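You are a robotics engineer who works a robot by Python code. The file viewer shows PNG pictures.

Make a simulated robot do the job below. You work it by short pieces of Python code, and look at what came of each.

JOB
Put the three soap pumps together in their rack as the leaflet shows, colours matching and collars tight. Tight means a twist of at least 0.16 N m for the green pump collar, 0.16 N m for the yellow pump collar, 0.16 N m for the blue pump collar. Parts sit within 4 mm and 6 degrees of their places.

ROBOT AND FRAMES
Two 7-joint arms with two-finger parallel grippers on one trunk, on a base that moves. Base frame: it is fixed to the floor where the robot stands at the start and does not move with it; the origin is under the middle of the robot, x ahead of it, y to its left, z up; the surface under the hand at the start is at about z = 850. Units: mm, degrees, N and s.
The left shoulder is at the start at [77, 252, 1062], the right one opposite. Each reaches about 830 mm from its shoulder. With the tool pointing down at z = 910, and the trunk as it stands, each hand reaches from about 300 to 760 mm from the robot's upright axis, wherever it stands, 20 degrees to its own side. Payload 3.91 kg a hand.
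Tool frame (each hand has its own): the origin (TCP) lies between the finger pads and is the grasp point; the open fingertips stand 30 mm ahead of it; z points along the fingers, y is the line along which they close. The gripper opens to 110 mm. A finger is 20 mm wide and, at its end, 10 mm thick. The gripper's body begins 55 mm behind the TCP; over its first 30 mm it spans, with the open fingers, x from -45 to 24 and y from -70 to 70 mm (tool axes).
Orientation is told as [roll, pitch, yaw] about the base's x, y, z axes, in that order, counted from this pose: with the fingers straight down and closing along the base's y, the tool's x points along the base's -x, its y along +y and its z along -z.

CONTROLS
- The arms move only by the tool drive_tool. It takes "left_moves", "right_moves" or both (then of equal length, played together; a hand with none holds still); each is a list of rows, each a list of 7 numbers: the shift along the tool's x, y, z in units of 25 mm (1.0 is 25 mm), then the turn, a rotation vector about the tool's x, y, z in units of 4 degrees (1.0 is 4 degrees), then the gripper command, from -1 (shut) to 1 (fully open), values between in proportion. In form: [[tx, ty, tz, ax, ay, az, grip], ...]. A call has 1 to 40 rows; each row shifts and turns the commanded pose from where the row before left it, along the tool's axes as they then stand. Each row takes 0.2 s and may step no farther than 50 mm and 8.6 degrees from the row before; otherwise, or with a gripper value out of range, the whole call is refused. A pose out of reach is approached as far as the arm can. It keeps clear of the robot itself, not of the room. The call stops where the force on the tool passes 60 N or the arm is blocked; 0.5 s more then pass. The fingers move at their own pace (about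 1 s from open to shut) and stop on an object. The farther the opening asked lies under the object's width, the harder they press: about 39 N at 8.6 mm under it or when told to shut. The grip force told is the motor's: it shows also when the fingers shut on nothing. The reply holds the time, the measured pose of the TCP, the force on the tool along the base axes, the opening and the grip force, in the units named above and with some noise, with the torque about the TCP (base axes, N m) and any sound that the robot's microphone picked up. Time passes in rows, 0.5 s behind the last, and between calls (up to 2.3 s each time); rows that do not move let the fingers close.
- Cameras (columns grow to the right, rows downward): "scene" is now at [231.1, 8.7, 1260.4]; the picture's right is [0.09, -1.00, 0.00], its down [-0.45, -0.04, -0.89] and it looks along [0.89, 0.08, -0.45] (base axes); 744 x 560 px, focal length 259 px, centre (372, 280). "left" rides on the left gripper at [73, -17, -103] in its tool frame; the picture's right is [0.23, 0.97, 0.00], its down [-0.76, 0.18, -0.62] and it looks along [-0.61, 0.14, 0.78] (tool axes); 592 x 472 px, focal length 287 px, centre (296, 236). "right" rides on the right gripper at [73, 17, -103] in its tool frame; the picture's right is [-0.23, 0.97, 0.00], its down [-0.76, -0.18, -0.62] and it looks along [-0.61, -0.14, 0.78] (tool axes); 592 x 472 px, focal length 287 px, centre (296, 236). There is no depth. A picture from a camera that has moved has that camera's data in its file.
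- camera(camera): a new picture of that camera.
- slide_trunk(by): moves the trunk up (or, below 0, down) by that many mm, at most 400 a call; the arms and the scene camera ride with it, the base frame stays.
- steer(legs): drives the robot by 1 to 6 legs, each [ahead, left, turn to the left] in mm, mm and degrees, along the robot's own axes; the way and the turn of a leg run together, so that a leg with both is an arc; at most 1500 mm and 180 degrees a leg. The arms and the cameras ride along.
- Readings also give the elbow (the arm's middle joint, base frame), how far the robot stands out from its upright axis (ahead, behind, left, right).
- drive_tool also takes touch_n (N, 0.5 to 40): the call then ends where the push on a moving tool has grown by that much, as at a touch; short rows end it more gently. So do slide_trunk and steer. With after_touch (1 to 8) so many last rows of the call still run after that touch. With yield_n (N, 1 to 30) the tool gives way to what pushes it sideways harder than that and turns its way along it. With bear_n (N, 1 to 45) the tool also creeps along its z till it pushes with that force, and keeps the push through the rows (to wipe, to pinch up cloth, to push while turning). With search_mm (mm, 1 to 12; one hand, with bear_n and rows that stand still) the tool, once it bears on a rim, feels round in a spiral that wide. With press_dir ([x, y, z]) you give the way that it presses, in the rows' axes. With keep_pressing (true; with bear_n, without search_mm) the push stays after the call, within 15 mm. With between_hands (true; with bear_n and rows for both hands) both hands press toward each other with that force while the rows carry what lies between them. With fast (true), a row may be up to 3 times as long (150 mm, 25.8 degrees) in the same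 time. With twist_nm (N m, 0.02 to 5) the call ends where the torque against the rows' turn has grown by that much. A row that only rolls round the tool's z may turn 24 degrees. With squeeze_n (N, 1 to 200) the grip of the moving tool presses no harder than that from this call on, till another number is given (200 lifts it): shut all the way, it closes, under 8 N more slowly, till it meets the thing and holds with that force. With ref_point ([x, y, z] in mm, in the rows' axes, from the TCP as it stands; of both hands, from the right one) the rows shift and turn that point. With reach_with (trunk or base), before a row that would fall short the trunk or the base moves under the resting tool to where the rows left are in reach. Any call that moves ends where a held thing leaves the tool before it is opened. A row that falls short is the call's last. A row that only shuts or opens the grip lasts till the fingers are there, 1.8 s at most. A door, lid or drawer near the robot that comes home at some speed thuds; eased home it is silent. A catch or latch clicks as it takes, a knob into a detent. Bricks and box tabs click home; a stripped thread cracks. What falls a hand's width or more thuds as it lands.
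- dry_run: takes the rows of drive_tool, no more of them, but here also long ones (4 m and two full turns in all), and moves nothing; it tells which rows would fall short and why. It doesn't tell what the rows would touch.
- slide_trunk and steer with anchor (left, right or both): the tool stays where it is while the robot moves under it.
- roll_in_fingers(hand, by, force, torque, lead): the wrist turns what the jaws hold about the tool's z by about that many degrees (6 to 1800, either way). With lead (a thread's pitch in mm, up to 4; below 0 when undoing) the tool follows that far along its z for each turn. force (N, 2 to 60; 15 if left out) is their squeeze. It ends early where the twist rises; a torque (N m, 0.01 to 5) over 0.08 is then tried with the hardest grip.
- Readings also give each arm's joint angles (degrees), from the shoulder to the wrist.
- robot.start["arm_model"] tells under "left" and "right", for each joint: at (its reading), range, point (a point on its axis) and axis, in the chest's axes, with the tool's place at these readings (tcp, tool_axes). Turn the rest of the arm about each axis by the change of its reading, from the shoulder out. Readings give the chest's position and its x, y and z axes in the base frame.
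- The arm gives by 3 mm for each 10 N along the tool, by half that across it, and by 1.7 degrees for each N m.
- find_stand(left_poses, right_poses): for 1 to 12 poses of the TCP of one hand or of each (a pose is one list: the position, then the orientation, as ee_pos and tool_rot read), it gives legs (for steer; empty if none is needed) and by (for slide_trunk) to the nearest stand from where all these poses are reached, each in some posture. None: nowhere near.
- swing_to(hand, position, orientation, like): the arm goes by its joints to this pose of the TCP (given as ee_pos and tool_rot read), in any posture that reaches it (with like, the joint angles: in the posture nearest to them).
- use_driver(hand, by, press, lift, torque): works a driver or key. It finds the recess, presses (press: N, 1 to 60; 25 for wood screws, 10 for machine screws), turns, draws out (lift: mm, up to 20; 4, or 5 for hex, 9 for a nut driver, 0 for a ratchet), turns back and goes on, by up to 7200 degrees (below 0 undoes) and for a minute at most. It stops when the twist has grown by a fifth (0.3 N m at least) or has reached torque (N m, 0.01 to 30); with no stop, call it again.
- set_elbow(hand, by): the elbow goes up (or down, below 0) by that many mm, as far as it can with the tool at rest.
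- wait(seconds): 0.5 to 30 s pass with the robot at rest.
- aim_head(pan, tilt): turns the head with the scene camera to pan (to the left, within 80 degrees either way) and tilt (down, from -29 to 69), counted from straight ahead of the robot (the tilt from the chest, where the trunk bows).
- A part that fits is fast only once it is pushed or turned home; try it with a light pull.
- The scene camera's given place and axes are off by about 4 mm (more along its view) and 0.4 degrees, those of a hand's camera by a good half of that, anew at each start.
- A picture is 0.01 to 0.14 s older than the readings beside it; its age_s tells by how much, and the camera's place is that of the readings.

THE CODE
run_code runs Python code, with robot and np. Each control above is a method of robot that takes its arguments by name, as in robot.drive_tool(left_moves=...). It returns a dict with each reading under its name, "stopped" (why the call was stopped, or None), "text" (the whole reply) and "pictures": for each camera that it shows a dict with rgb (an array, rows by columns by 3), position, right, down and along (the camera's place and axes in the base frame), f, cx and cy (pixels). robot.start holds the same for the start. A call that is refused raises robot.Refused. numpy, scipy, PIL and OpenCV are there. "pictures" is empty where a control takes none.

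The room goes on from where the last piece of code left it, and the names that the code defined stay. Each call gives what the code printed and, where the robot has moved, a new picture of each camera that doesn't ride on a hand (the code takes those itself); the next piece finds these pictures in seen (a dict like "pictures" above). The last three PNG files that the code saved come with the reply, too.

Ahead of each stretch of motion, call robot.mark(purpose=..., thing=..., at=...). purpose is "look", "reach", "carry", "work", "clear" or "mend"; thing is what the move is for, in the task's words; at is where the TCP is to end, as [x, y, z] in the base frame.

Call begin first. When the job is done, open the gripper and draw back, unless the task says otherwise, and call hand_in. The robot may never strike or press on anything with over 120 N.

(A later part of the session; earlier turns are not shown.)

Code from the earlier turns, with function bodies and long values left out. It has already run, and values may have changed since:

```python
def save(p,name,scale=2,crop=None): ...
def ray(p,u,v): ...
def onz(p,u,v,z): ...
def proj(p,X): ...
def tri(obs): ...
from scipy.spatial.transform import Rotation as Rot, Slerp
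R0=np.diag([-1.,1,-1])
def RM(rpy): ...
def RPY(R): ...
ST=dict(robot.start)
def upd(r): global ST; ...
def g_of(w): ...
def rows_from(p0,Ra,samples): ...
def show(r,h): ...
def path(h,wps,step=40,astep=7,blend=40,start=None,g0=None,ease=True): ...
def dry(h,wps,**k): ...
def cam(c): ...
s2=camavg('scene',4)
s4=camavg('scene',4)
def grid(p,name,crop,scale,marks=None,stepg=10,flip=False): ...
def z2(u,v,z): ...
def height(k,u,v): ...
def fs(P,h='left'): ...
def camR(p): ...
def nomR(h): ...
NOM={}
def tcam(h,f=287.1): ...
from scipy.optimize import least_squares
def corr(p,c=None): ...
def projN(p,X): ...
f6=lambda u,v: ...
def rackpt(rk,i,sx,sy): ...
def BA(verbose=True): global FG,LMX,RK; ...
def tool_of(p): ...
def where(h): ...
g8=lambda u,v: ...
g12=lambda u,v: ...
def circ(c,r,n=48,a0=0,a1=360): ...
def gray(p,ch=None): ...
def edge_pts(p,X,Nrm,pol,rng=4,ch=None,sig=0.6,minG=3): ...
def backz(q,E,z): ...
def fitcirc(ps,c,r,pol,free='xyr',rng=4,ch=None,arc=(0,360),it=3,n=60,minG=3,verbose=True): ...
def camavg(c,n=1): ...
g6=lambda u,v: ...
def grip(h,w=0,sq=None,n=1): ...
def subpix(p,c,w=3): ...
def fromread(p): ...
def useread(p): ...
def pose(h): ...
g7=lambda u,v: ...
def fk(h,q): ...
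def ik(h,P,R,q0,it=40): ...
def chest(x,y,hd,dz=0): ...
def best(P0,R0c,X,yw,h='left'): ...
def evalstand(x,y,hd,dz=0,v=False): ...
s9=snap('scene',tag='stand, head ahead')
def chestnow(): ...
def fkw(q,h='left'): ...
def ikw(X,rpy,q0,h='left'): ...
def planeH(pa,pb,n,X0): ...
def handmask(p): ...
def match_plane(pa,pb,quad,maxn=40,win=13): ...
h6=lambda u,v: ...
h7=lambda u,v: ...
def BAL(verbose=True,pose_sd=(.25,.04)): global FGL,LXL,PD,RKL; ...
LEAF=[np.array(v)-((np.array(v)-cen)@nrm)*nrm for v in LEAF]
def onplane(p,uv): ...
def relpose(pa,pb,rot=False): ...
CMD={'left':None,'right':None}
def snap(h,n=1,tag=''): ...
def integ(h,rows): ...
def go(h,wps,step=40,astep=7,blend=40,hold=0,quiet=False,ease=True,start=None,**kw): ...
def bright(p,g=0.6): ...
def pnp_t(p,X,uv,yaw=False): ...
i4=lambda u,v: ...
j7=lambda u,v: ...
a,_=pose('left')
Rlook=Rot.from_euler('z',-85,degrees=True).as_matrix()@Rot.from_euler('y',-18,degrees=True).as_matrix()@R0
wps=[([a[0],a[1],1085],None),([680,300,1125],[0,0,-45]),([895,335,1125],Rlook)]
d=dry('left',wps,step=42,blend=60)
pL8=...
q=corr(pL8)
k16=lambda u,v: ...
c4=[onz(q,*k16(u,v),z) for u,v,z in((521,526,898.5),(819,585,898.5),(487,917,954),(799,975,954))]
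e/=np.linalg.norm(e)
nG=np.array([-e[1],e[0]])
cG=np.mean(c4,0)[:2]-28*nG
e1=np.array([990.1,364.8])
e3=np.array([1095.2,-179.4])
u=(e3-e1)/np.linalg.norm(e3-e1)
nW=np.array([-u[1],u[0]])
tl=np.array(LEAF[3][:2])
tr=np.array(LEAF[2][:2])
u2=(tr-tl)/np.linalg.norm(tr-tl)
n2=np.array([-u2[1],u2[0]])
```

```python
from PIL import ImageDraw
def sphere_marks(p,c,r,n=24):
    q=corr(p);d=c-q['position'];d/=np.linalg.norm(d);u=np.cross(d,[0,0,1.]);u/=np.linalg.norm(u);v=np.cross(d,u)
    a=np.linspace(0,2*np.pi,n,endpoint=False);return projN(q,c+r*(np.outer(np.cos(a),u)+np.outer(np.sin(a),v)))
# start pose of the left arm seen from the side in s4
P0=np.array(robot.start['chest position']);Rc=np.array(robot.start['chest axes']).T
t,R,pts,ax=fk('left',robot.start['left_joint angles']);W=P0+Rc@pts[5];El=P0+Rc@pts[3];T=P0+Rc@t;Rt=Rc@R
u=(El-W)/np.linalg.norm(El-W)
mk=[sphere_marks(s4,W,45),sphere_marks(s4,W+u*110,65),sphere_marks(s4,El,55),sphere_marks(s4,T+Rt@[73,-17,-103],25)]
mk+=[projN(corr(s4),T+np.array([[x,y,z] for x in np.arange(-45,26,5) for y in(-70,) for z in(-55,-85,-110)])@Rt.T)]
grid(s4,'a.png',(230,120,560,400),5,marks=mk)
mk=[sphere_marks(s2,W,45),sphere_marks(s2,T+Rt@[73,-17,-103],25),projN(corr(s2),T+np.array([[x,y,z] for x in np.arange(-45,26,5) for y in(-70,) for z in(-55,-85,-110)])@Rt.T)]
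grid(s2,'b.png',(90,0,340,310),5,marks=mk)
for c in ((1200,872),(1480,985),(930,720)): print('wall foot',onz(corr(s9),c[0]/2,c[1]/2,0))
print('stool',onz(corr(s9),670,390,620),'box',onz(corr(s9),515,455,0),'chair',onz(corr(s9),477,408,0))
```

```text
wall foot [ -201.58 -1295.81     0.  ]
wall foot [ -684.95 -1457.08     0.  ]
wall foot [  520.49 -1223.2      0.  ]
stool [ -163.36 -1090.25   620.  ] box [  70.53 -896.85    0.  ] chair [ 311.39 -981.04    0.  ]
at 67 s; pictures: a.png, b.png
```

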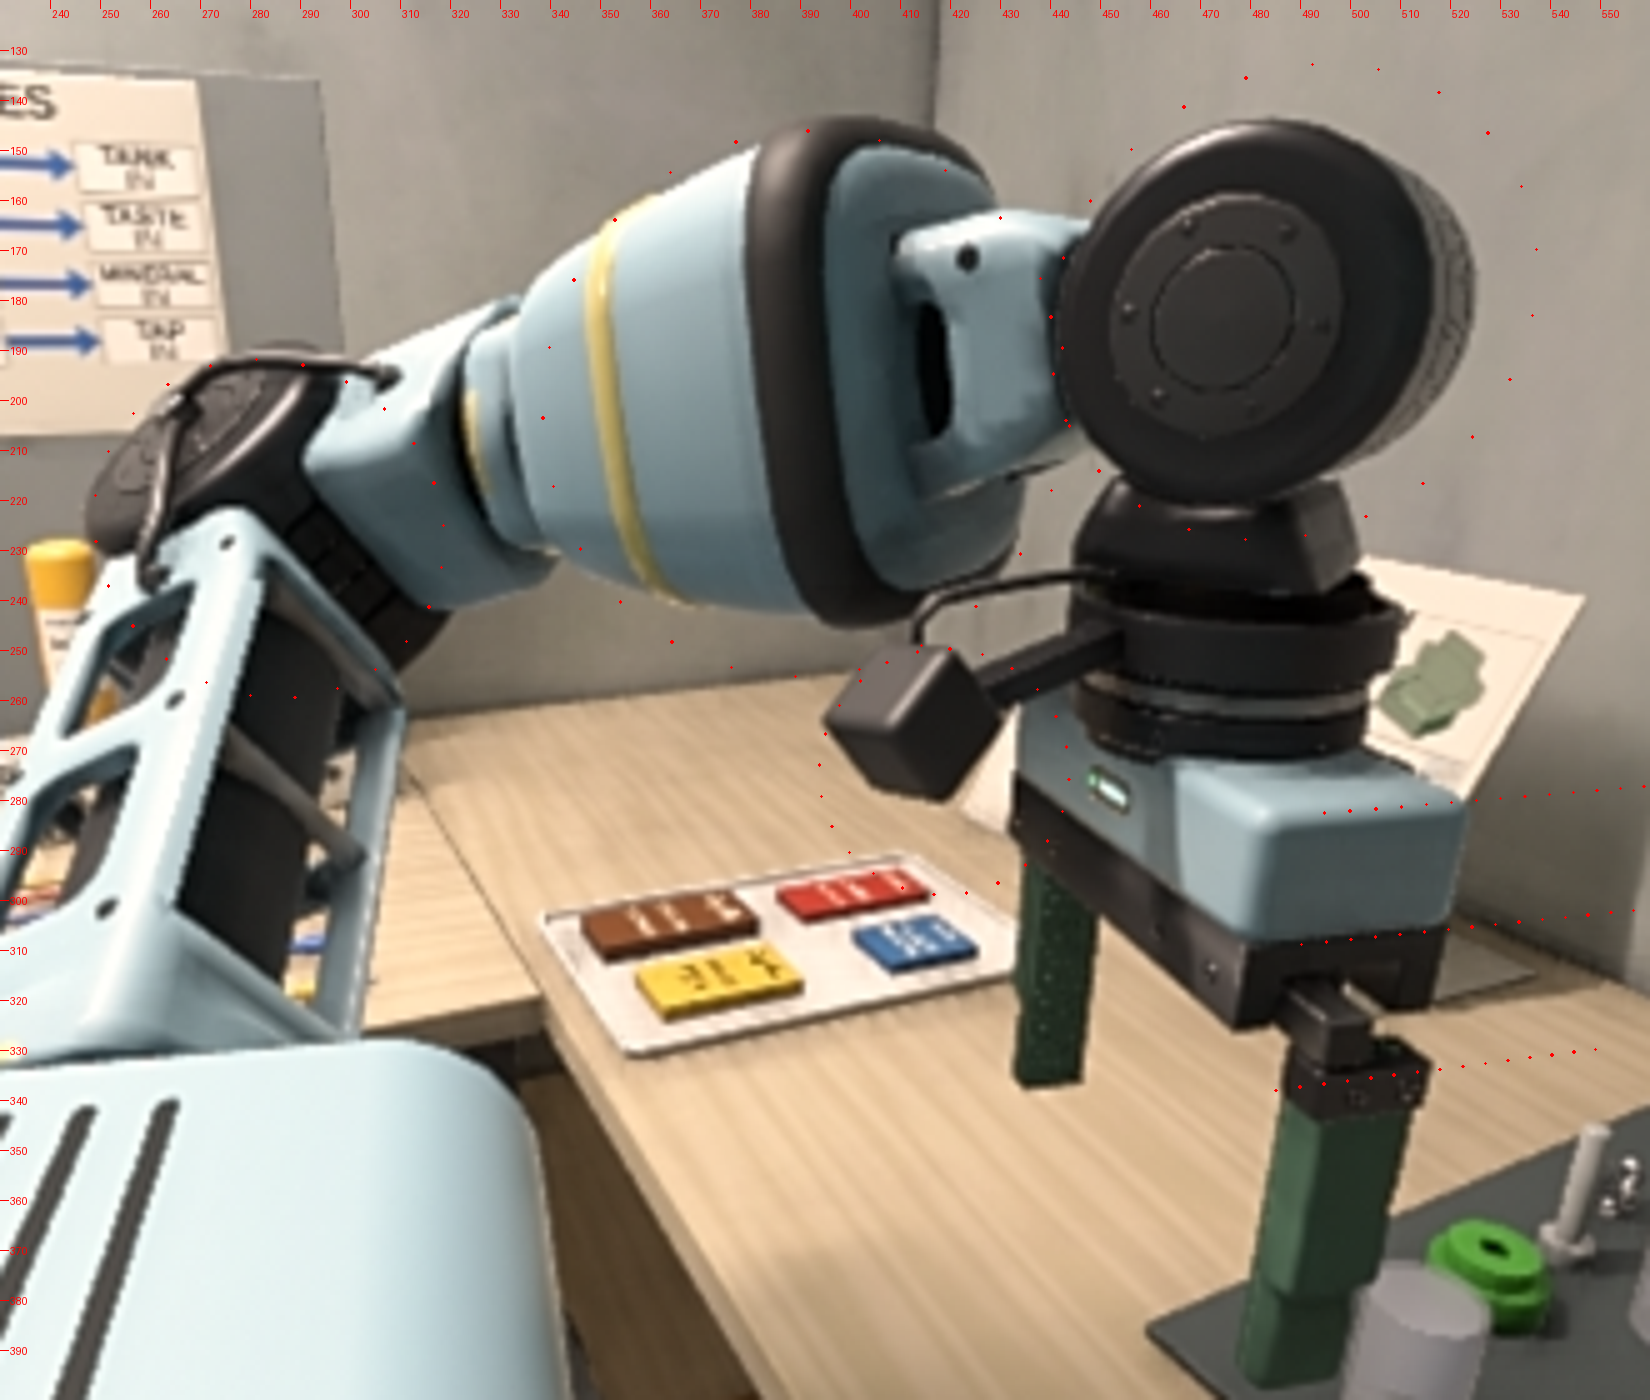

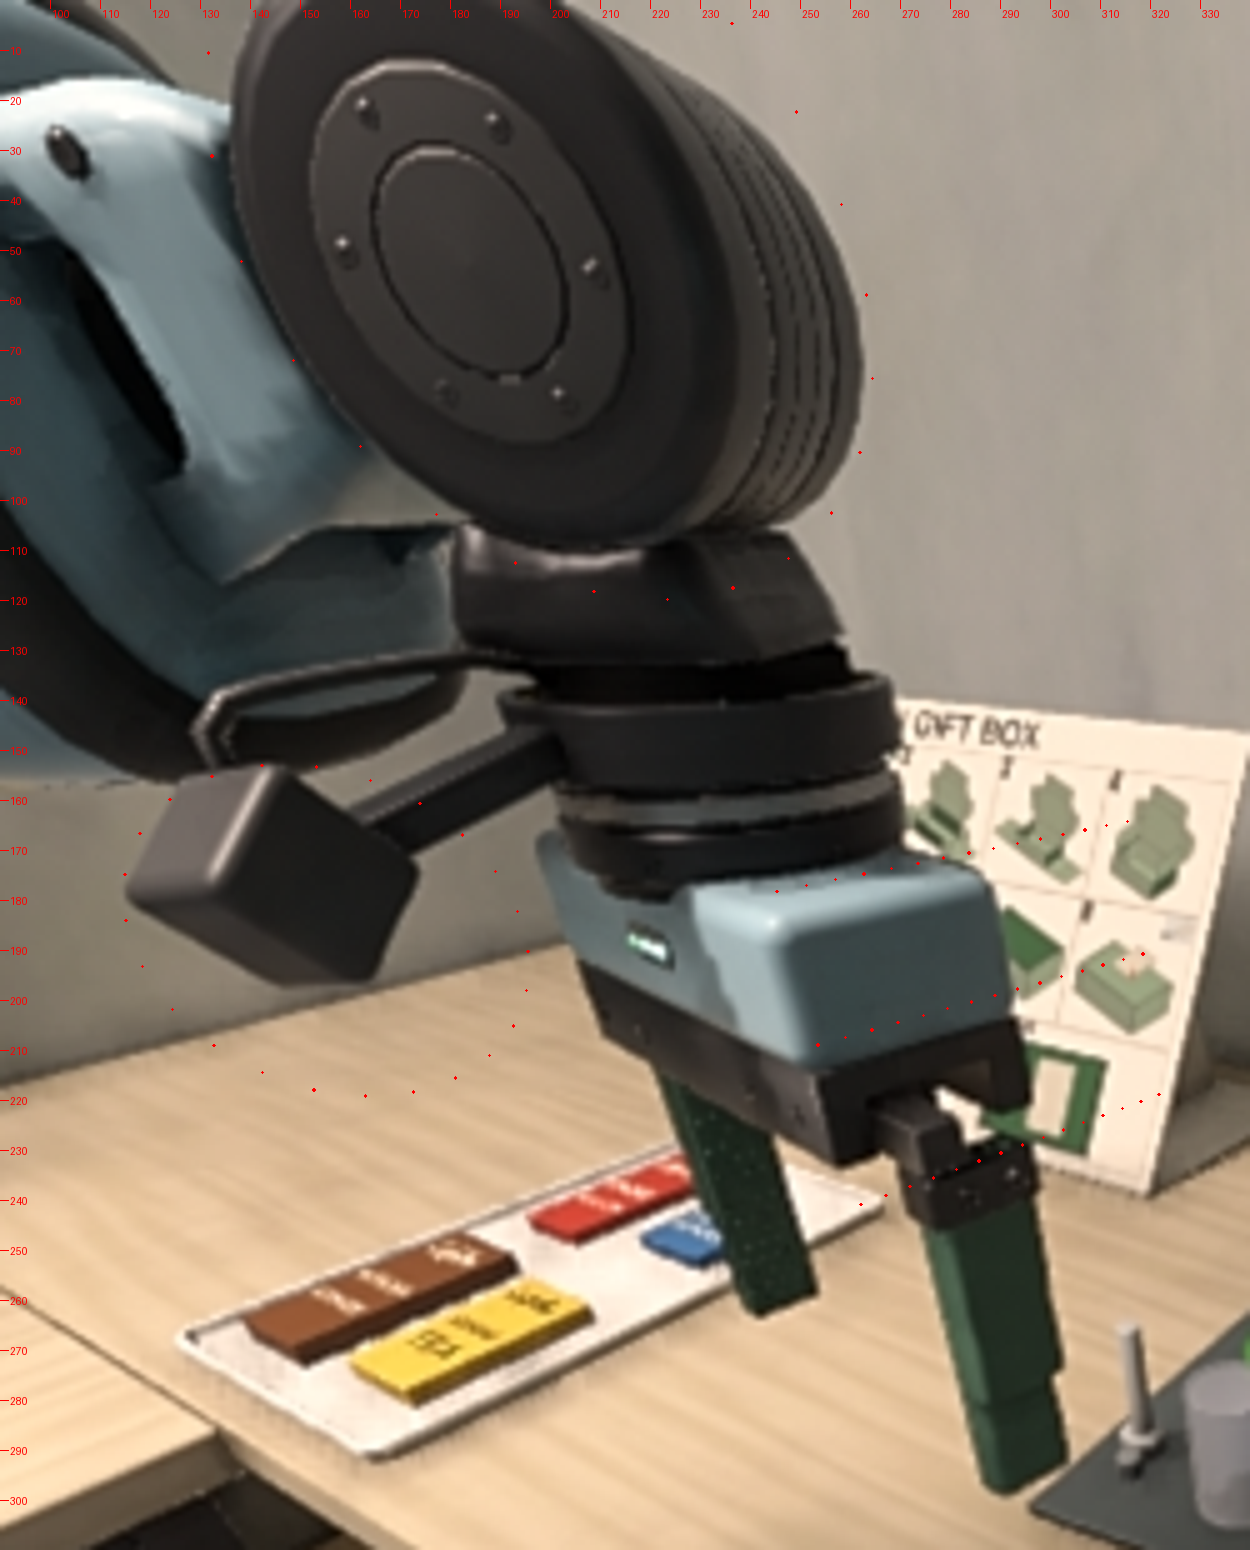

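```python
TL=np.array(LEAF[3]);TR=np.array(LEAF[2])
def segdist(a,b,c,d):
    s_=np.linspace(0,1,60);A=a+np.outer(s_,b-a);B=c+np.outer(s_,d-c);return np.linalg.norm(A[:,None]-B[None],axis=2).min()
def foreclear(pts):
    W,El=pts[5],pts[3];u=(El-W)/np.linalg.norm(El-W)
    return min(segdist(W+u*70,W+u*150,TL,TR)-68,segdist(W+u*150,El,TL,TR)-55,segdist(W,W+u,TL,TR)-46)
P0n,Rcn=chestnow()
for dl in ([281,-52],[330,-90],[380,-115],[450,-150]):
    Rz=Rot.from_euler('z',-44,degrees=True).as_matrix();D=Rz@[dl[0],dl[1],0];P0=P0n+D
    print(dl,'axis',np.array([95.3,58])+D[:2],'depth',(np.array([95.3,58])+D[:2]-[349,68])@[.979,.203],'sh',P0+Rcn@[20,252,0])
    for X in ([1014,-72.7,972],[1014,-72.7,1260],[930,-80,1260]):
        for sd in ([110,60,-95,60,95,-90,30],[130,45,-125,60,140,-80,30]):
            q_,e,m=ik('left',Rcn.T@(np.array(X)-P0),Rcn.T@RM([0,0,2]),sd);pts=P0+fk('left',q_)[2]@Rcn.T
            print('   ',X,q_.round(),round(e,1),round(m),'elbow',pts[3].round(),'clear',round(foreclear(pts)))
```

```text
[281, -52] axis [ 261.31 -174.6 ] depth -135.09505694843142 sh [ 454.58   -9.76 1234.25]
    [1014, -72.7, 972] [ 97.  69. -93.  67.  92. -80.  44.] 0.0 35 elbow [ 768.  106. 1215.] clear 5
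    [1014, -72.7, 972] [ 104.   69. -104.   67.   96.  -77.   43.] 0.0 38 elbow [ 769.  103. 1227.] clear 11
    [1014, -72.7, 1260] [ 140.   58. -112.   51.   98. -109.   37.] 0.0 6 elbow [ 761.   68. 1344.] clear 197
    [1014, -72.7, 1260] [ 141.   58. -114.   51.  100. -109.   37.] 0.0 6 elbow [ 760.   68. 1346.] clear 200
    [930, -80, 1260] [ 146.   70. -108.   81.  101. -114.   57.] 0.0 1 elbow [ 745.  131. 1322.] clear 181
    [930, -80, 1260] [ 147.   70. -109.   81.  101. -113.   57.] 0.0 2 elbow [ 744.  131. 1324.] clear 182
[330, -90] axis [ 270.16 -235.98] depth -138.88904211496958 sh [ 463.43  -71.14 1234.25]
    [1014, -72.7, 972] [ 96.  77. -93.  71.  92. -79.  40.] 0.0 36 elbow [ 757.   88. 1219.] clear 6
    [1014, -72.7, 972] [ 104.   77. -104.   71.   95.  -77.   40.] 0.0 38 elbow [ 758.   87. 1228.] clear 10
    [1014, -72.7, 1260] [ 144.   67. -111.   57.   94. -113.   34.] 0.0 2 elbow [ 759.   53. 1329.] clear 186
    [1014, -72.7, 1260] [ 146.   66. -112.   57.   94. -112.   34.] 0.0 3 elbow [ 758.   53. 1331.] clear 188
    [930, -80, 1260] [ 150.   78. -107.   85.   97. -115.   53.] 13.3 0 elbow [ 738.  108. 1298.] clear 166
    [930, -80, 1260] [ 151.   78. -108.   85.   97. -115.   53.] 12.6 0 elbow [ 738.  108. 1299.] clear 167
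[380, -115] axis [ 288.76 -288.69] depth -131.380554452254 sh [ 482.03 -123.85 1234.25]
    [1014, -72.7, 972] [ 95.  86. -93.  77.  92. -78.  37.] 0.0 37 elbow [ 750.   75. 1224.] clear 7
    [1014, -72.7, 972] [ 106.   85. -105.   77.   93.  -77.   37.] 0.0 38 elbow [ 751.   74. 1228.] clear 9
    [1014, -72.7, 1260] [ 149.   75. -110.   63.   89. -115.   32.] 7.3 0 elbow [ 763.   40. 1310.] clear 168
    [1014, -72.7, 1260] [ 150.   74. -111.   63.   89. -115.   32.] 6.5 0 elbow [ 763.   40. 1311.] clear 169
    [930, -80, 1260] [ 145.   85.  -94.   89.   93. -115.   50.] 38.5 0 elbow [ 743.   82. 1269.] clear 142
    [930, -80, 1260] [ 147.   85.  -97.   89.   93. -115.   50.] 37.8 0 elbow [ 742.   83. 1270.] clear 143
[450, -150] axis [ 314.8 -362.5] depth -120.86867172445226 sh [ 508.07 -197.66 1234.25]
    [1014, -72.7, 972] [ 94.  96. -94.  81.  93. -76.  31.] 0.0 39 elbow [ 738.   45. 1233.] clear 9
    [1014, -72.7, 972] [ 109.   96. -107.   81.   91.  -78.   31.] 0.0 37 elbow [ 736.   46. 1225.] clear 6
    [1014, -72.7, 1260] [ 149.   84.  -98.   68.   79. -115.   26.] 36.0 0 elbow [ 771.    4. 1278.] clear 139
    [1014, -72.7, 1260] [ 151.   84. -100.   68.   79. -115.   26.] 35.3 0 elbow [ 771.    4. 1279.] clear 140
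    [930, -80, 1260] [  65.  106.  -25.   92.  103. -115.   41.] 4.9 0 elbow [ 699.   67. 1307.] clear 199
    [930, -80, 1260] [  98.   96.  -44.   91.   92. -115.   42.] 50.6 0 elbow [ 732.   50. 1257.] clear 144
at 67 s; pictures: none, as the robot has not moved
```

```python
def ik_fix(h,P,R,q0,j,val):
    def res(q):
        t,Rq,_,_=fk(h,q);return np.r_[(P-t)/100,Rot.from_matrix(R@Rq.T).as_rotvec()*3,(q[j]-val)/50]
    o=least_squares(res,q0);return o.x,np.abs(o.fun).max()
for dl in ([281,-52],[265,-30]):
    D=Rz@[dl[0],dl[1],0];P0=P0n+D;print(dl,'depth',(np.array([95.3,58])+D[:2]-[349,68])@[.979,.203])
    for X in ([1014,-72.7,972],[1014,-72.7,1080],[1005,-72.7,1255],[930,-80,1255]):
        q_=np.array([97,69,-93,67,92,-80,44.])
        for j3 in (-95,-110,-125,-135,-145):
            q_,e=ik_fix('left',Rcn.T@(np.array(X)-P0),Rcn.T@RM([0,0,2]),q_,2,j3);pts=P0+fk('left',q_)[2]@Rcn.T
            print('   ',X,q_.round(),round(e,2),'elbow',pts[3].round(),'clear',round(foreclear(pts)))
```

```text
[281, -52] depth -135.09505694843142
    [1014, -72.7, 972] [ 98.  69. -95.  67.  92. -80.  44.] 0.0 elbow [ 768.  105. 1217.] clear 6
    [1014, -72.7, 972] [ 108.   68. -110.   67.   98.  -76.   43.] 0.0 elbow [ 770.  102. 1234.] clear 14
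    [1014, -72.7, 972] [ 117.   67. -125.   67.  104.  -71.   42.] 0.0 elbow [ 771.   95. 1253.] clear 22
    [1014, -72.7, 972] [ 123.   65. -135.   67.  109.  -68.   41.] 0.0 elbow [ 772.   88. 1267.] clear 27
    [1014, -72.7, 972] [ 128.   62. -145.   67.  116.  -65.   40.] 0.0 elbow [ 773.   79. 1281.] clear 31
    [1014, -72.7, 1080] [112.  70. -95.  68.  92. -93.  44.] 0.0 elbow [ 766.  110. 1251.] clear 78
    [1014, -72.7, 1080] [ 122.   69. -110.   68.   97.  -90.   44.] 0.0 elbow [ 765.  109. 1269.] clear 86
    [1014, -72.7, 1080] [ 131.   67. -125.   68.  103.  -85.   43.] 0.0 elbow [ 763.  106. 1288.] clear 95
    [1014, -72.7, 1080] [ 137.   66. -135.   68.  108.  -82.   42.] 0.0 elbow [ 762.  102. 1303.] clear 102
    [1014, -72.7, 1080] [ 142.   63. -145.   68.  113.  -79.   41.] 0.0 elbow [ 760.   96. 1319.] clear 108
    [1005, -72.7, 1255] [ 132.   62.  -95.   56.   90. -114.   40.] 0.0 elbow [ 766.   77. 1320.] clear 172
    [1005, -72.7, 1255] [ 140.   61. -110.   56.   98. -110.   40.] 0.0 elbow [ 759.   80. 1337.] clear 191
    [1005, -72.7, 1255] [ 148.   59. -125.   56.  106. -105.   39.] 0.0 elbow [ 752.   81. 1357.] clear 211
    [1005, -72.7, 1255] [ 152.   57. -135.   56.  111. -102.   38.] 0.0 elbow [ 747.   79. 1370.] clear 224
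    [1005, -72.7, 1255] [ 156.   54. -145.   56.  118.  -99.   36.] 0.0 elbow [ 741.   75. 1385.] clear 232
    [930, -80, 1255] [ 136.   71.  -95.   81.   97. -117.   57.] 0.0 elbow [ 751.  128. 1304.] clear 163
    [930, -80, 1255] [ 147.   70. -110.   81.  101. -113.   57.] 0.0 elbow [ 744.  133. 1322.] clear 181
    [930, -80, 1255] [ 157.   68. -125.   81.  105. -108.   56.] 0.0 elbow [ 736.  136. 1341.] clear 202
    [930, -80, 1255] [ 164.   66. -135.   81.  109. -105.   55.] 0.0 elbow [ 729.  137. 1357.] clear 218
    [930, -80, 1255] [ 169.   63. -145.   81.  113. -101.   53.] 0.0 elbow [ 721.  136. 1375.] clear 230
[265, -30] depth -125.9324216624269
    [1014, -72.7, 972] [ 98.  66. -95.  67.  92. -80.  46.] 0.0 elbow [ 777.  117. 1216.] clear 7
    [1014, -72.7, 972] [ 108.   66. -110.   67.   98.  -75.   46.] 0.0 elbow [ 778.  113. 1235.] clear 16
    [1014, -72.7, 972] [ 116.   64. -125.   67.  105.  -71.   45.] 0.0 elbow [ 780.  106. 1255.] clear 24
    [1014, -72.7, 972] [ 122.   61. -135.   67.  111.  -68.   44.] 0.0 elbow [ 781.   98. 1269.] clear 29
    [1014, -72.7, 972] [ 127.   59. -145.   67.  117.  -64.   42.] 0.0 elbow [ 781.   88. 1285.] clear 34
    [1014, -72.7, 1080] [111.  67. -95.  68.  92. -93.  47.] 0.0 elbow [ 775.  122. 1253.] clear 79
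    [1014, -72.7, 1080] [ 121.   66. -110.   68.   98.  -89.   46.] 0.0 elbow [ 774.  121. 1272.] clear 88
    [1014, -72.7, 1080] [ 130.   64. -125.   68.  104.  -84.   46.] 0.0 elbow [ 772.  117. 1293.] clear 98
    [1014, -72.7, 1080] [ 136.   62. -135.   68.  109.  -81.   45.] 0.0 elbow [ 770.  113. 1308.] clear 105
    [1014, -72.7, 1080] [ 141.   60. -145.   68.  115.  -77.   43.] 0.0 elbow [ 768.  105. 1325.] clear 111
    [1005, -72.7, 1255] [ 131.   59.  -95.   56.   91. -113.   43.] 0.0 elbow [ 772.   89. 1323.] clear 172
    [1005, -72.7, 1255] [ 139.   58. -110.   56.   99. -109.   42.] 0.0 elbow [ 766.   93. 1341.] clear 191
    [1005, -72.7, 1255] [ 146.   56. -125.   56.  108. -104.   41.] 0.0 elbow [ 758.   93. 1361.] clear 212
    [1005, -72.7, 1255] [ 151.   54. -135.   56.  114. -101.   40.] 0.0 elbow [ 752.   90. 1376.] clear 226
    [1005, -72.7, 1255] [ 155.   51. -145.   56.  120.  -97.   38.] 0.0 elbow [ 746.   86. 1391.] clear 234
    [930, -80, 1255] [ 135.   68.  -95.   81.   98. -115.   60.] 0.0 elbow [ 760.  140. 1310.] clear 163
    [930, -80, 1255] [ 145.   67. -110.   81.  103. -111.   59.] 0.0 elbow [ 752.  144. 1330.] clear 183
    [930, -80, 1255] [ 155.   65. -125.   81.  108. -106.   58.] 0.0 elbow [ 743.  147. 1351.] clear 206
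    [930, -80, 1255] [ 162.   63. -135.   81.  112. -102.   57.] 0.0 elbow [ 736.  147. 1368.] clear 225
    [930, -80, 1255] [ 167.   60. -145.   81.  116.  -98.   55.] 0.0 elbow [ 727.  145. 1387.] clear 236
at 67 s; pictures: none, as the robot has not moved
```

```python
wps=[([860,320,1195],[0,-5,-55],g_of(70)),([750,155,1195],[0,0,4],g_of(80))]
d=dry('left',wps,step=35,blend=50)
if 'every row' in d['text']:
    robot.mark(purpose='reach',thing='green bottle',at=[1014,-73,975])
    r=go('left',wps,step=35,blend=50)
    r=upd(robot.steer(legs=[[278,-50,0]]));print(r['text']);CMD['left']=None
    r=upd(robot.wait(seconds=0.5))
    pG1=snap('left',tag='before leaflet top');save(bright(pG1,.8),'a.png',2.5)
```

```text
15 every row is in reach
t 70.4 stopped None pos [749.3, 153.5, 1197.1] rot [0.0, 0.0, 4.0] F [0.0, 0.3, -0.8] T [-0.02, 0.01, 0.01] w 79.8 gf 0.0 q [122.1, 76.9, -86.9, 91.2, 95.0, -111.2, 63.4]
time: 72.8
left_ee_pos: [919.4, -79.0, 1195.1]
left_tool_rot: [0.1, 0.1, 4.0]
left_contact_force: [-0.9, -0.3, -0.3]
left_torque: [0.03, -0.01, 0.0]
left_width: 79.8
left_grasp_force: 0.1
left_joint angles: [122.1, 76.9, -86.9, 91.2, 95.0, -111.2, 63.3]
left_elbow: [747.1, 151.8, 1270.2]
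right_ee_pos: [243.8, -669.2, 1254.7]
right_tool_rot: [-0.1, 0.0, -43.6]
right_contact_force: [-0.5, -0.6, -0.5]
right_torque: [-0.01, 0.01, -0.05]
right_width: 71.3
right_grasp_force: 0.1
right_joint angles: [135.1, 72.5, -87.0, 116.2, -65.1, 114.9, -130.8]
right_elbow: [-29.5, -666.7, 1305.6]
trunk travel left (down, up): [-489.0, 25.0]
robot x, y, heading: [265.6, -171.5, -43.9]
stands out: [464.0, 280.0, 628.0, 629.0]
chest position: [266.0, -177.0, 1240.3]
chest axes: [[0.6999, -0.6762, -0.23], [0.6948, 0.7192, 0.0], [0.1654, -0.1599, 0.9732]]
head pan, tilt: [48.0, 44.9]
stops so far: 1, the hardest at 65 N
pic 20 before leaflet top read [ 919.   -78.7 1195.5] pic-read [ 1.17 -0.82 -1.17] fk-read [-1.28 -0.92 -0.23] cmd-read None
at 73 s; pictures: scene, a.png
```

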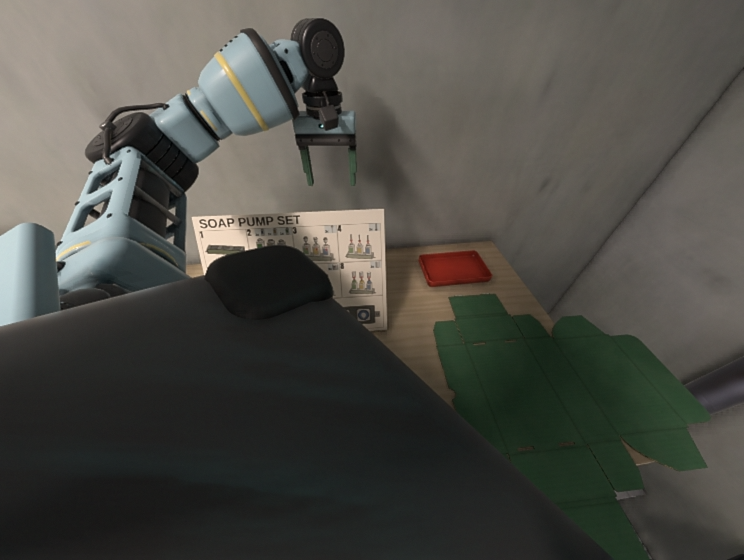

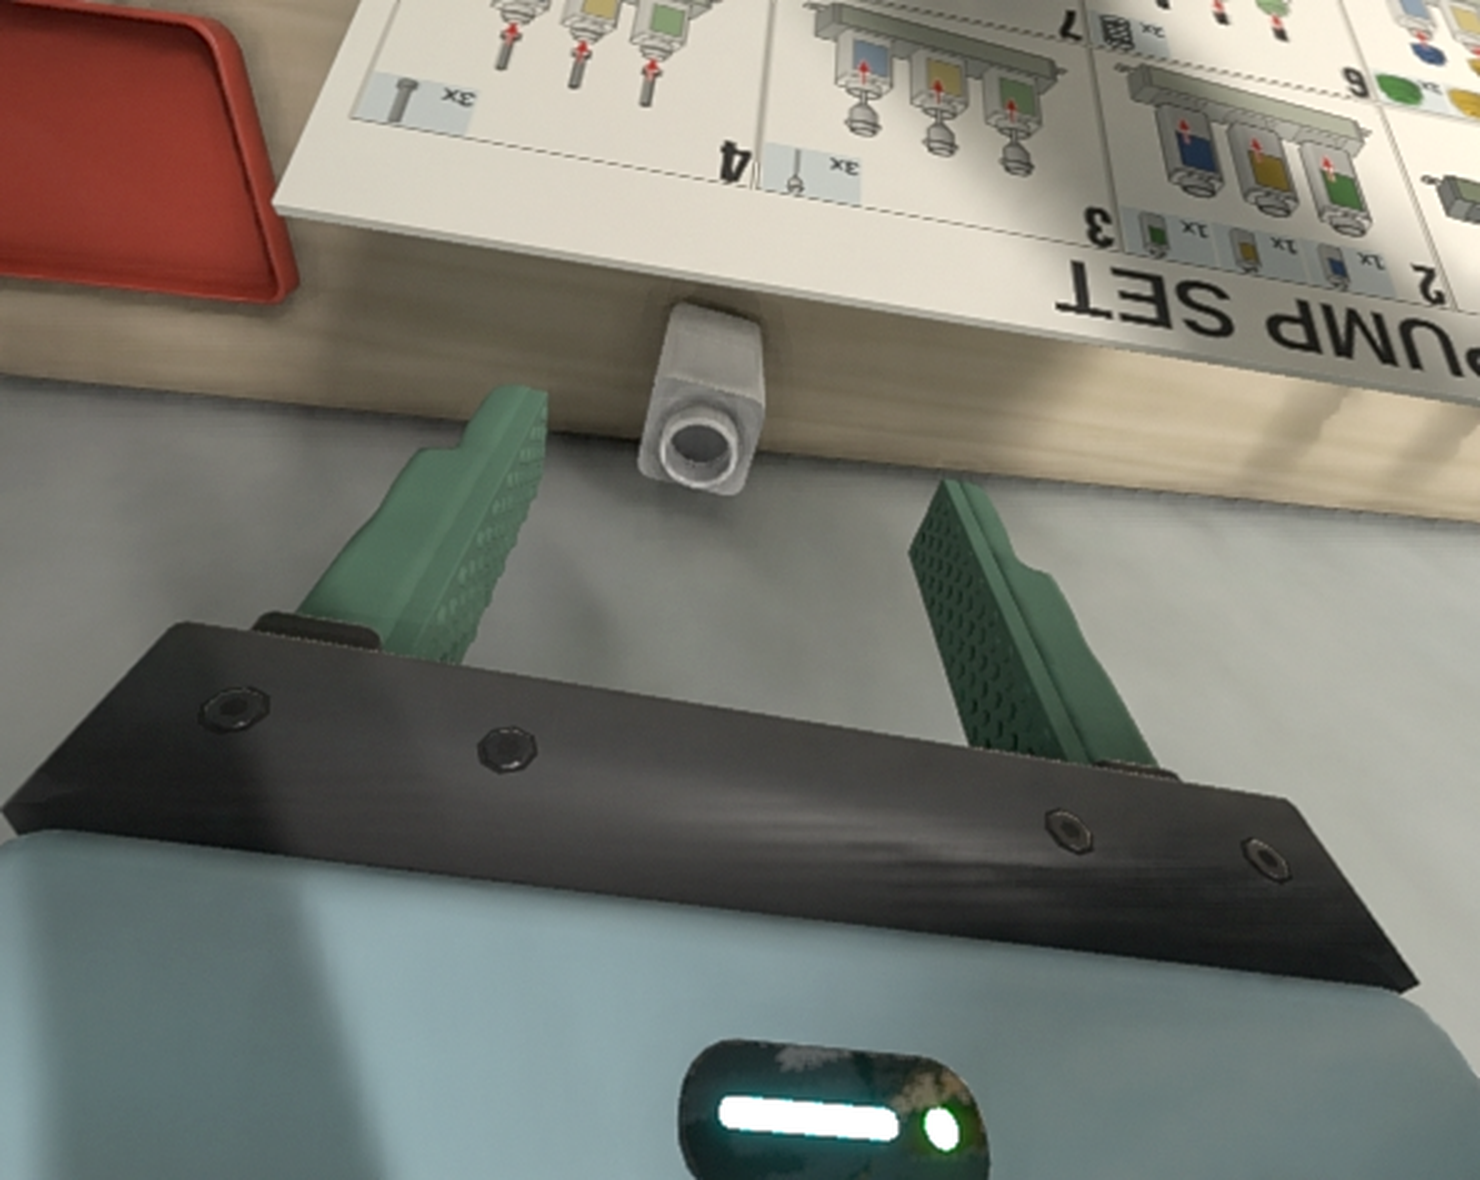

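```python
def fuse(p):
    e=np.mean([p['ee'],p['picpos'],p['fk']],0);q=dict(p);q['ee']=e
    c,Rc=NOM[p['h']];Rt=Rot.from_matrix([RM(p['rot']),p['picR']]).mean().as_matrix()
    p['position']=e+Rt@c;p['right'],p['down'],p['along']=(Rt@Rc).T;p['tcp']=e;p['Rt']=Rt;return p
_snap=snap
def snap(h,n=1,tag=''):
    p=_snap(h,n,tag)
    return fuse(p) if h!='scene' else p
fuse(pG1);fuse(pL8);q=corr(pG1)
sG=snap('scene',tag='at wall stand')
print('corner',tri([(q,273/2.5,205/2.5),(corr(sG),383.5,208.5)]))
for c in((275,214),(740,287),(1400,393)): print('top edge back',onz(q,c[0]/2.5,c[1]/2.5,1116))
for c in((20,376),(600,438),(1400,512)): print('bench edge',onz(q,c[0]/2.5,c[1]/2.5,850))
f,E=fitcirc(pG1,[1010.5,-73,982.5],15.6,+1,rng=4)
grid(bright(pG1,.8),'a.png',(240,110,320,210),12,marks=[E[0]])
```

```text
corner (array([ 911.63, -194.43, 1112.89]), [array([-1. ,  0.1]), array([-0.2,  0.1])])
top edge back [ 912.13 -192.03 1116.  ]
top edge back [ 896.03  -87.19 1116.  ]
top edge back [ 870.07   85.81 1116.  ]
bench edge [1155.57 -489.95  850.  ]
bench edge [1088.21 -127.06  850.  ]
bench edge [973.49 440.38 850.  ]
circle [1011.13  -72.19  982.5    15.51] n [60] mad 0.148
at 73 s; pictures: a.png
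```

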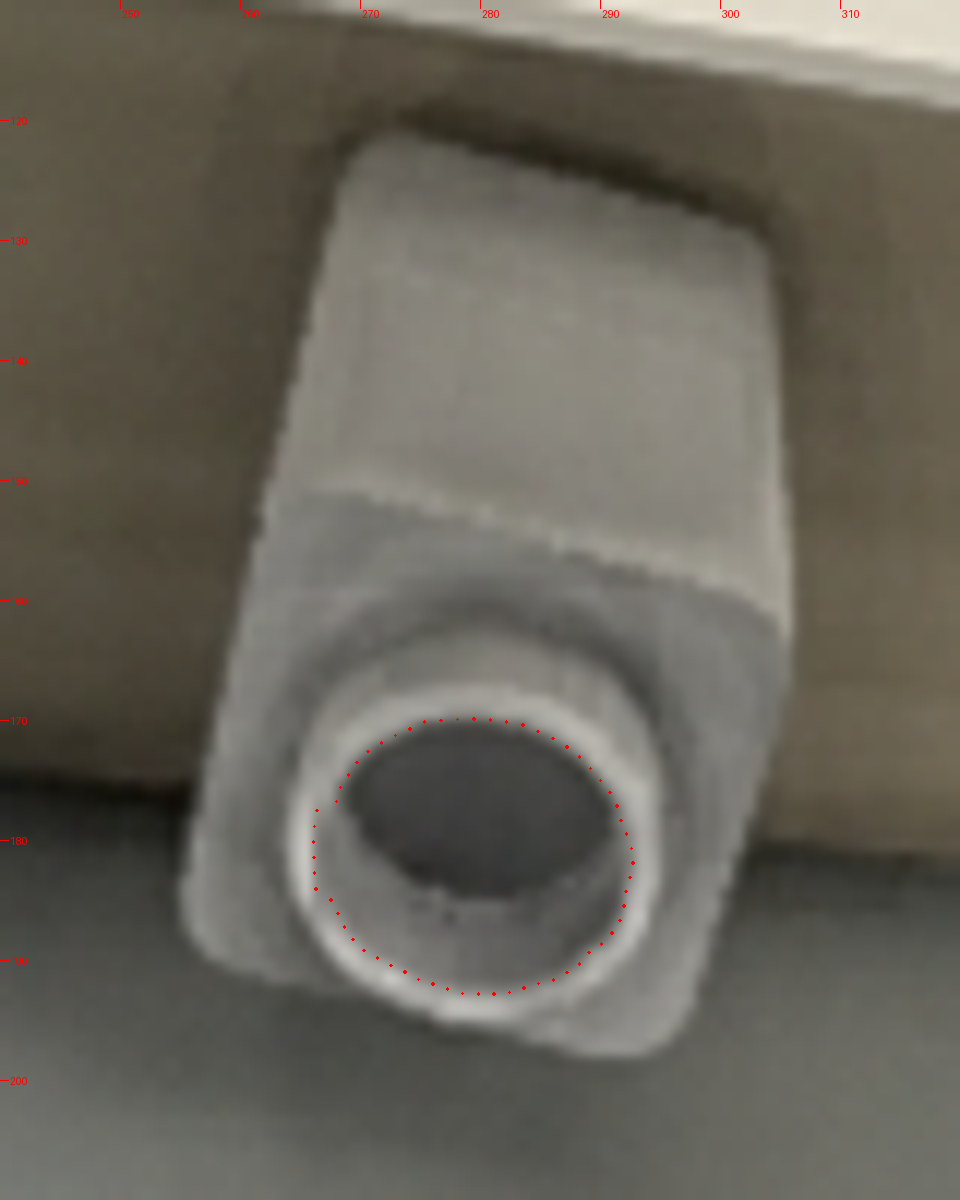

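```python
A=onz(q,240+350/12,110+487/12,964);B=onz(q,240+700/12,110+580/12,964);print(A,B,np.degrees(np.arctan2(A[0]-B[0],B[1]-A[1])))
A=onz(q,240+240/12,110+972/12,964);B=onz(q,240+590/12,110+1056/12,964);print(A,B,np.degrees(np.arctan2(A[0]-B[0],B[1]-A[1])))
TL=np.array([848.5,228,1117]);TR=np.array([911.5,-193,1117])
def pose(h):
    p=dict(cam(h),h=h);a,b=tool_of(p)
    e=np.mean([ST[h+'_ee_pos'],a,fkw(ST[h+'_joint angles'],h)[0]],0)
    return e,Rot.from_matrix([RM(ST[h+'_tool_rot']),b]).mean().as_matrix()
CMD['left']=pose('left')
wps=[([1014,-72,1185],[0,0,3]),([1015,-72,1085],None)]
d=dry('left',wps+[([1015,-72,976],None)],step=25,blend=40)
if 'every row' in d['text']:
    r=go('left',wps,step=25,blend=40,hold=2);print(r['left_elbow'])
    pG2=snap('left',tag='over green bottle');save(bright(pG2,.8),'a.png',2)
    f,E=fitcirc(pG2,[1011,-72,982.5],15.6,+1,rng=4)
    print('clear now',foreclear(fkw(ST['left_joint angles'])[2]))
```

```text
[984.76 -93.21 964.  ] [983.7  -57.08 964.  ] 1.6903258133321781
[1041.5   -91.49  964.  ] [1040.31  -52.    964.  ] 1.7217710910044055
14 every row is in reach
t 75.8 stopped None pos [1016.3, -73.0, 1086.7] rot [0.0, -0.2, 3.0] F [0.0, 0.3, -0.7] T [0.01, -0.03, 0.0] w 79.8 gf 0.0 q [108.9, 69.8, -91.3, 67.5, 90.3, -94.5, 44.7]
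[766.9, 111.1, 1251.0]
pic 22 over green bottle read [1016.3  -73.  1086.7] pic-read [-0.79  0.79 -1.44] fk-read [-1.1   1.5  -0.65] cmd-read [-1.3  1.  -1.7]
circle [1010.26  -72.4   982.5    15.45] n [56] mad 0.15
clear now 79.42593159200266
at 76 s; pictures: scene, a.png
```

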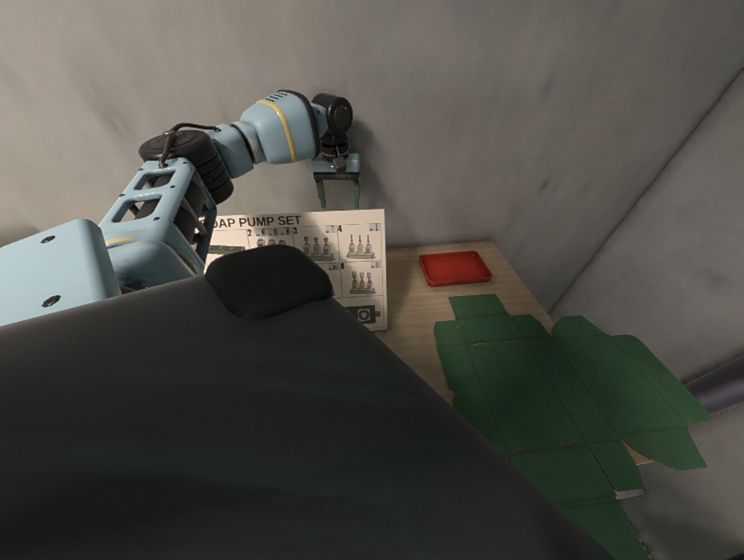

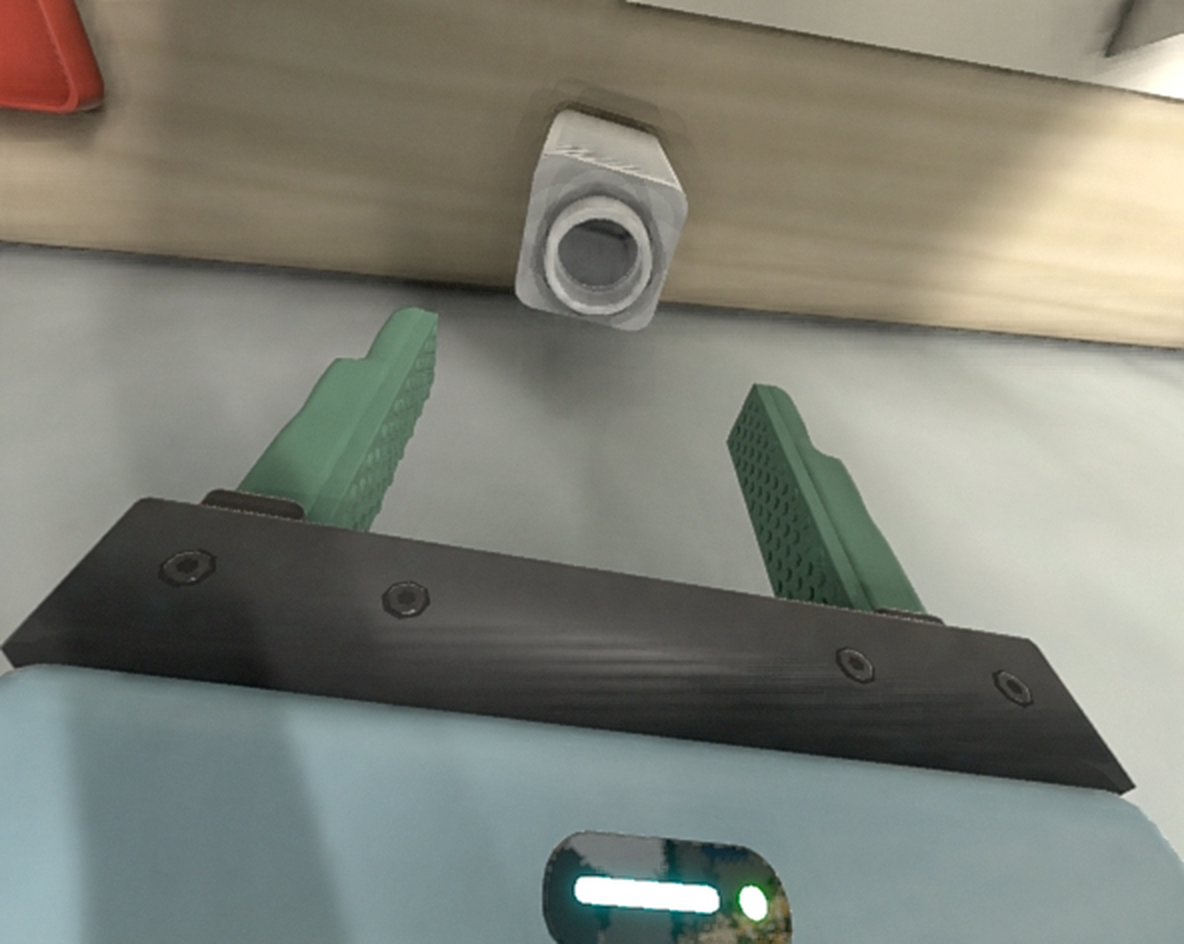

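```python
r=upd(robot.set_elbow(hand='left',by=45));show(r,'left');print(r['left_elbow'],foreclear(fkw(ST['left_joint angles'])[2]))
r=go('left',[([1013.5,-72.3,1020],[0,0,1.8])],step=5,ease=False,touch_n=5,start=CMD['left'])
print(r['left_elbow'],foreclear(fkw(ST['left_joint angles'])[2]))
pG3=snap('left',tag='hover green bottle');save(bright(pG3,.8),'a.png',2)
f,E=fitcirc(pG3,[1011,-72,982.5],15.6,+1,rng=4)
```

```text
t 77.5 stopped None pos [1015.5, -72.1, 1087.9] rot [-0.1, -0.2, 3.0] F [-0.5, 0.2, 0.2] T [0.03, -0.03, -0.01] w 79.8 gf 0.0 q [131.7, 67.2, -125.7, 67.7, 103.4, -85.5, 43.7]
[763.9, 106.7, 1291.3] 97.26113081913749
t 80.7 stopped None pos [1012.6, -72.3, 1020.5] rot [-0.1, -0.1, 2.0] F [-0.3, 0.3, -0.8] T [0.03, 0.01, -0.01] w 79.8 gf 0.1 q [118.8, 68.4, -119.7, 68.7, 101.0, -78.5, 43.7]
[767.9, 108.1, 1265.3] 51.51121440799376
pic 23 hover green bottle read [1012.6  -72.3 1020.5] pic-read [ 0.24  0.45 -1.1 ] fk-read [-0.08  0.63 -0.11] cmd-read [ 0.9  0.  -0.5]
circle [1011.07  -73.05  982.5    15.75] n [58] mad 0.161
at 81 s; pictures: scene, a.png
```

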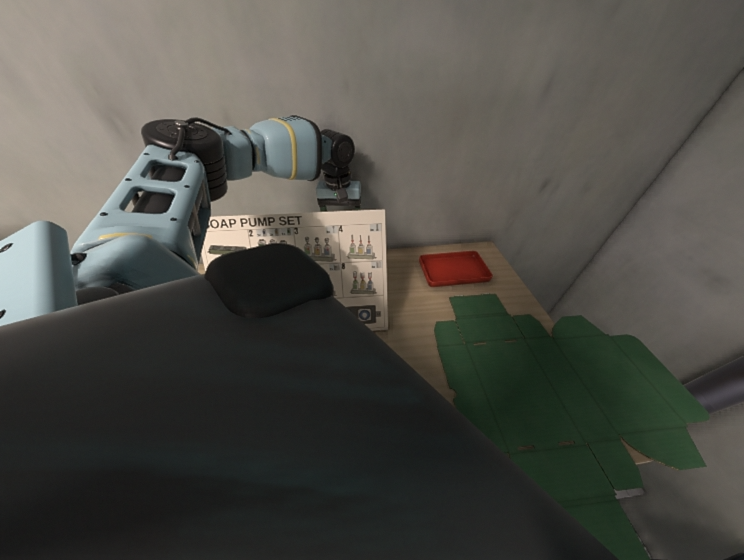

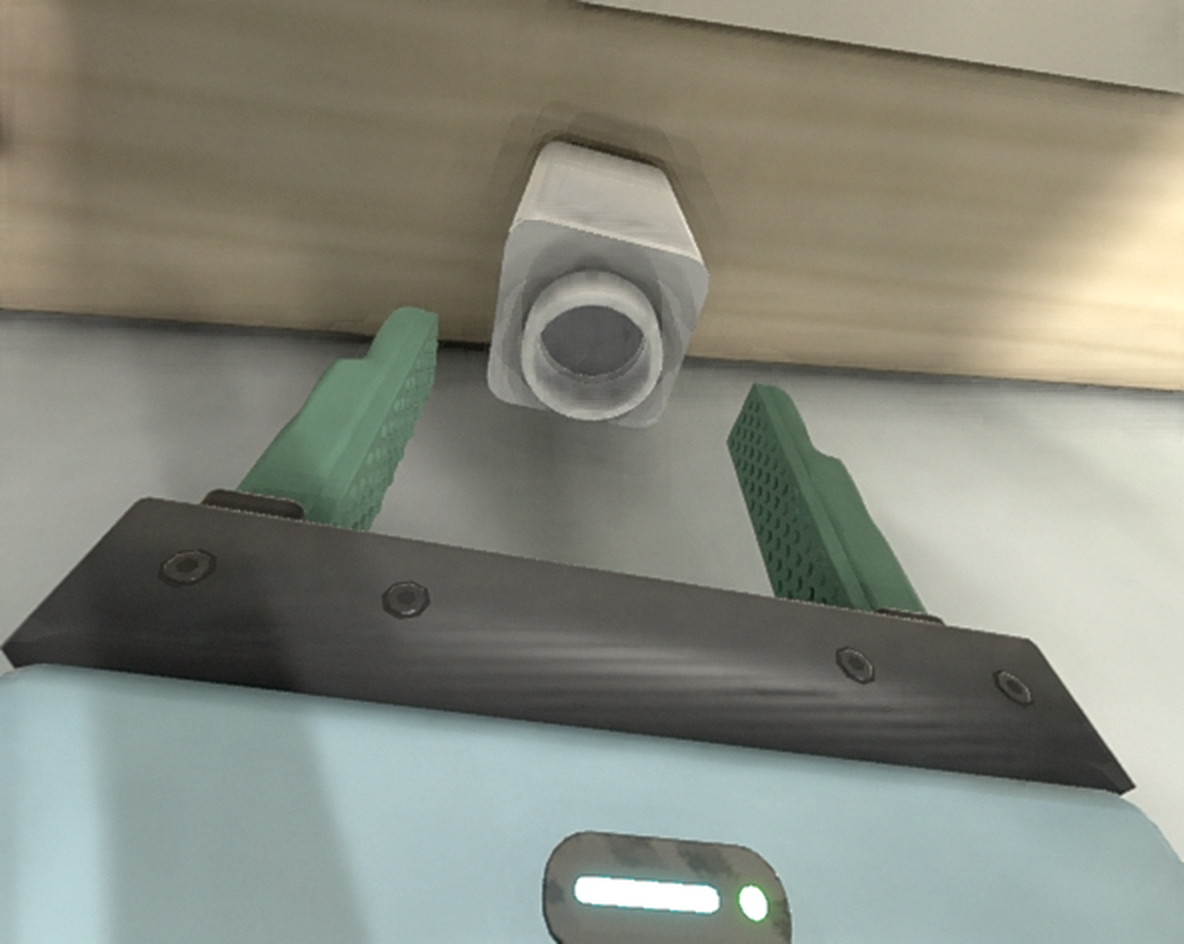

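```python
r=go('left',[([1013,-72.9,1010],None),([1013,-72.9,975],None)],step=5,blend=1,ease=False,touch_n=5,start=CMD['left'])
print(foreclear(fkw(ST['left_joint angles'])[2]))
if not r['stopped']:
    r=grip('left',0,sq=22)
    pG4=snap('left',tag='green held');grid(bright(pG4,.8),'a.png',(190,70,400,290),6)
    d=dry('left',[([1013,-72.9,1150],None),([1000,-72.9,1275],None)],step=25,start=CMD['left'])
```

```text
t 83.0 stopped None pos [1013.1, -71.5, 976.8] rot [-0.1, -0.1, 2.0] F [0.1, -0.3, -0.3] T [0.0, -0.02, 0.03] w 79.8 gf 0.0 q [112.4, 67.3, -119.3, 67.1, 101.8, -72.8, 43.0]
20.59745388578797
t 84.7 stopped None pos [1013.2, -71.7, 977.0] rot [-0.2, -0.1, 1.7] F [0.9, 0.7, -1.3] T [-0.01, -0.01, -0.01] w 55.6 gf 19.0 q [112.4, 67.3, -119.2, 67.1, 101.8, -72.8, 42.6]
pic 24 green held read [1013.2  -71.7  977. ] pic-read [-0.4  -0.54 -2.66] fk-read [-0.4  -0.9  -0.69] cmd-read [-0.2 -1.2 -2. ]
14 every row is in reach
at 85 s; pictures: scene, a.png
```

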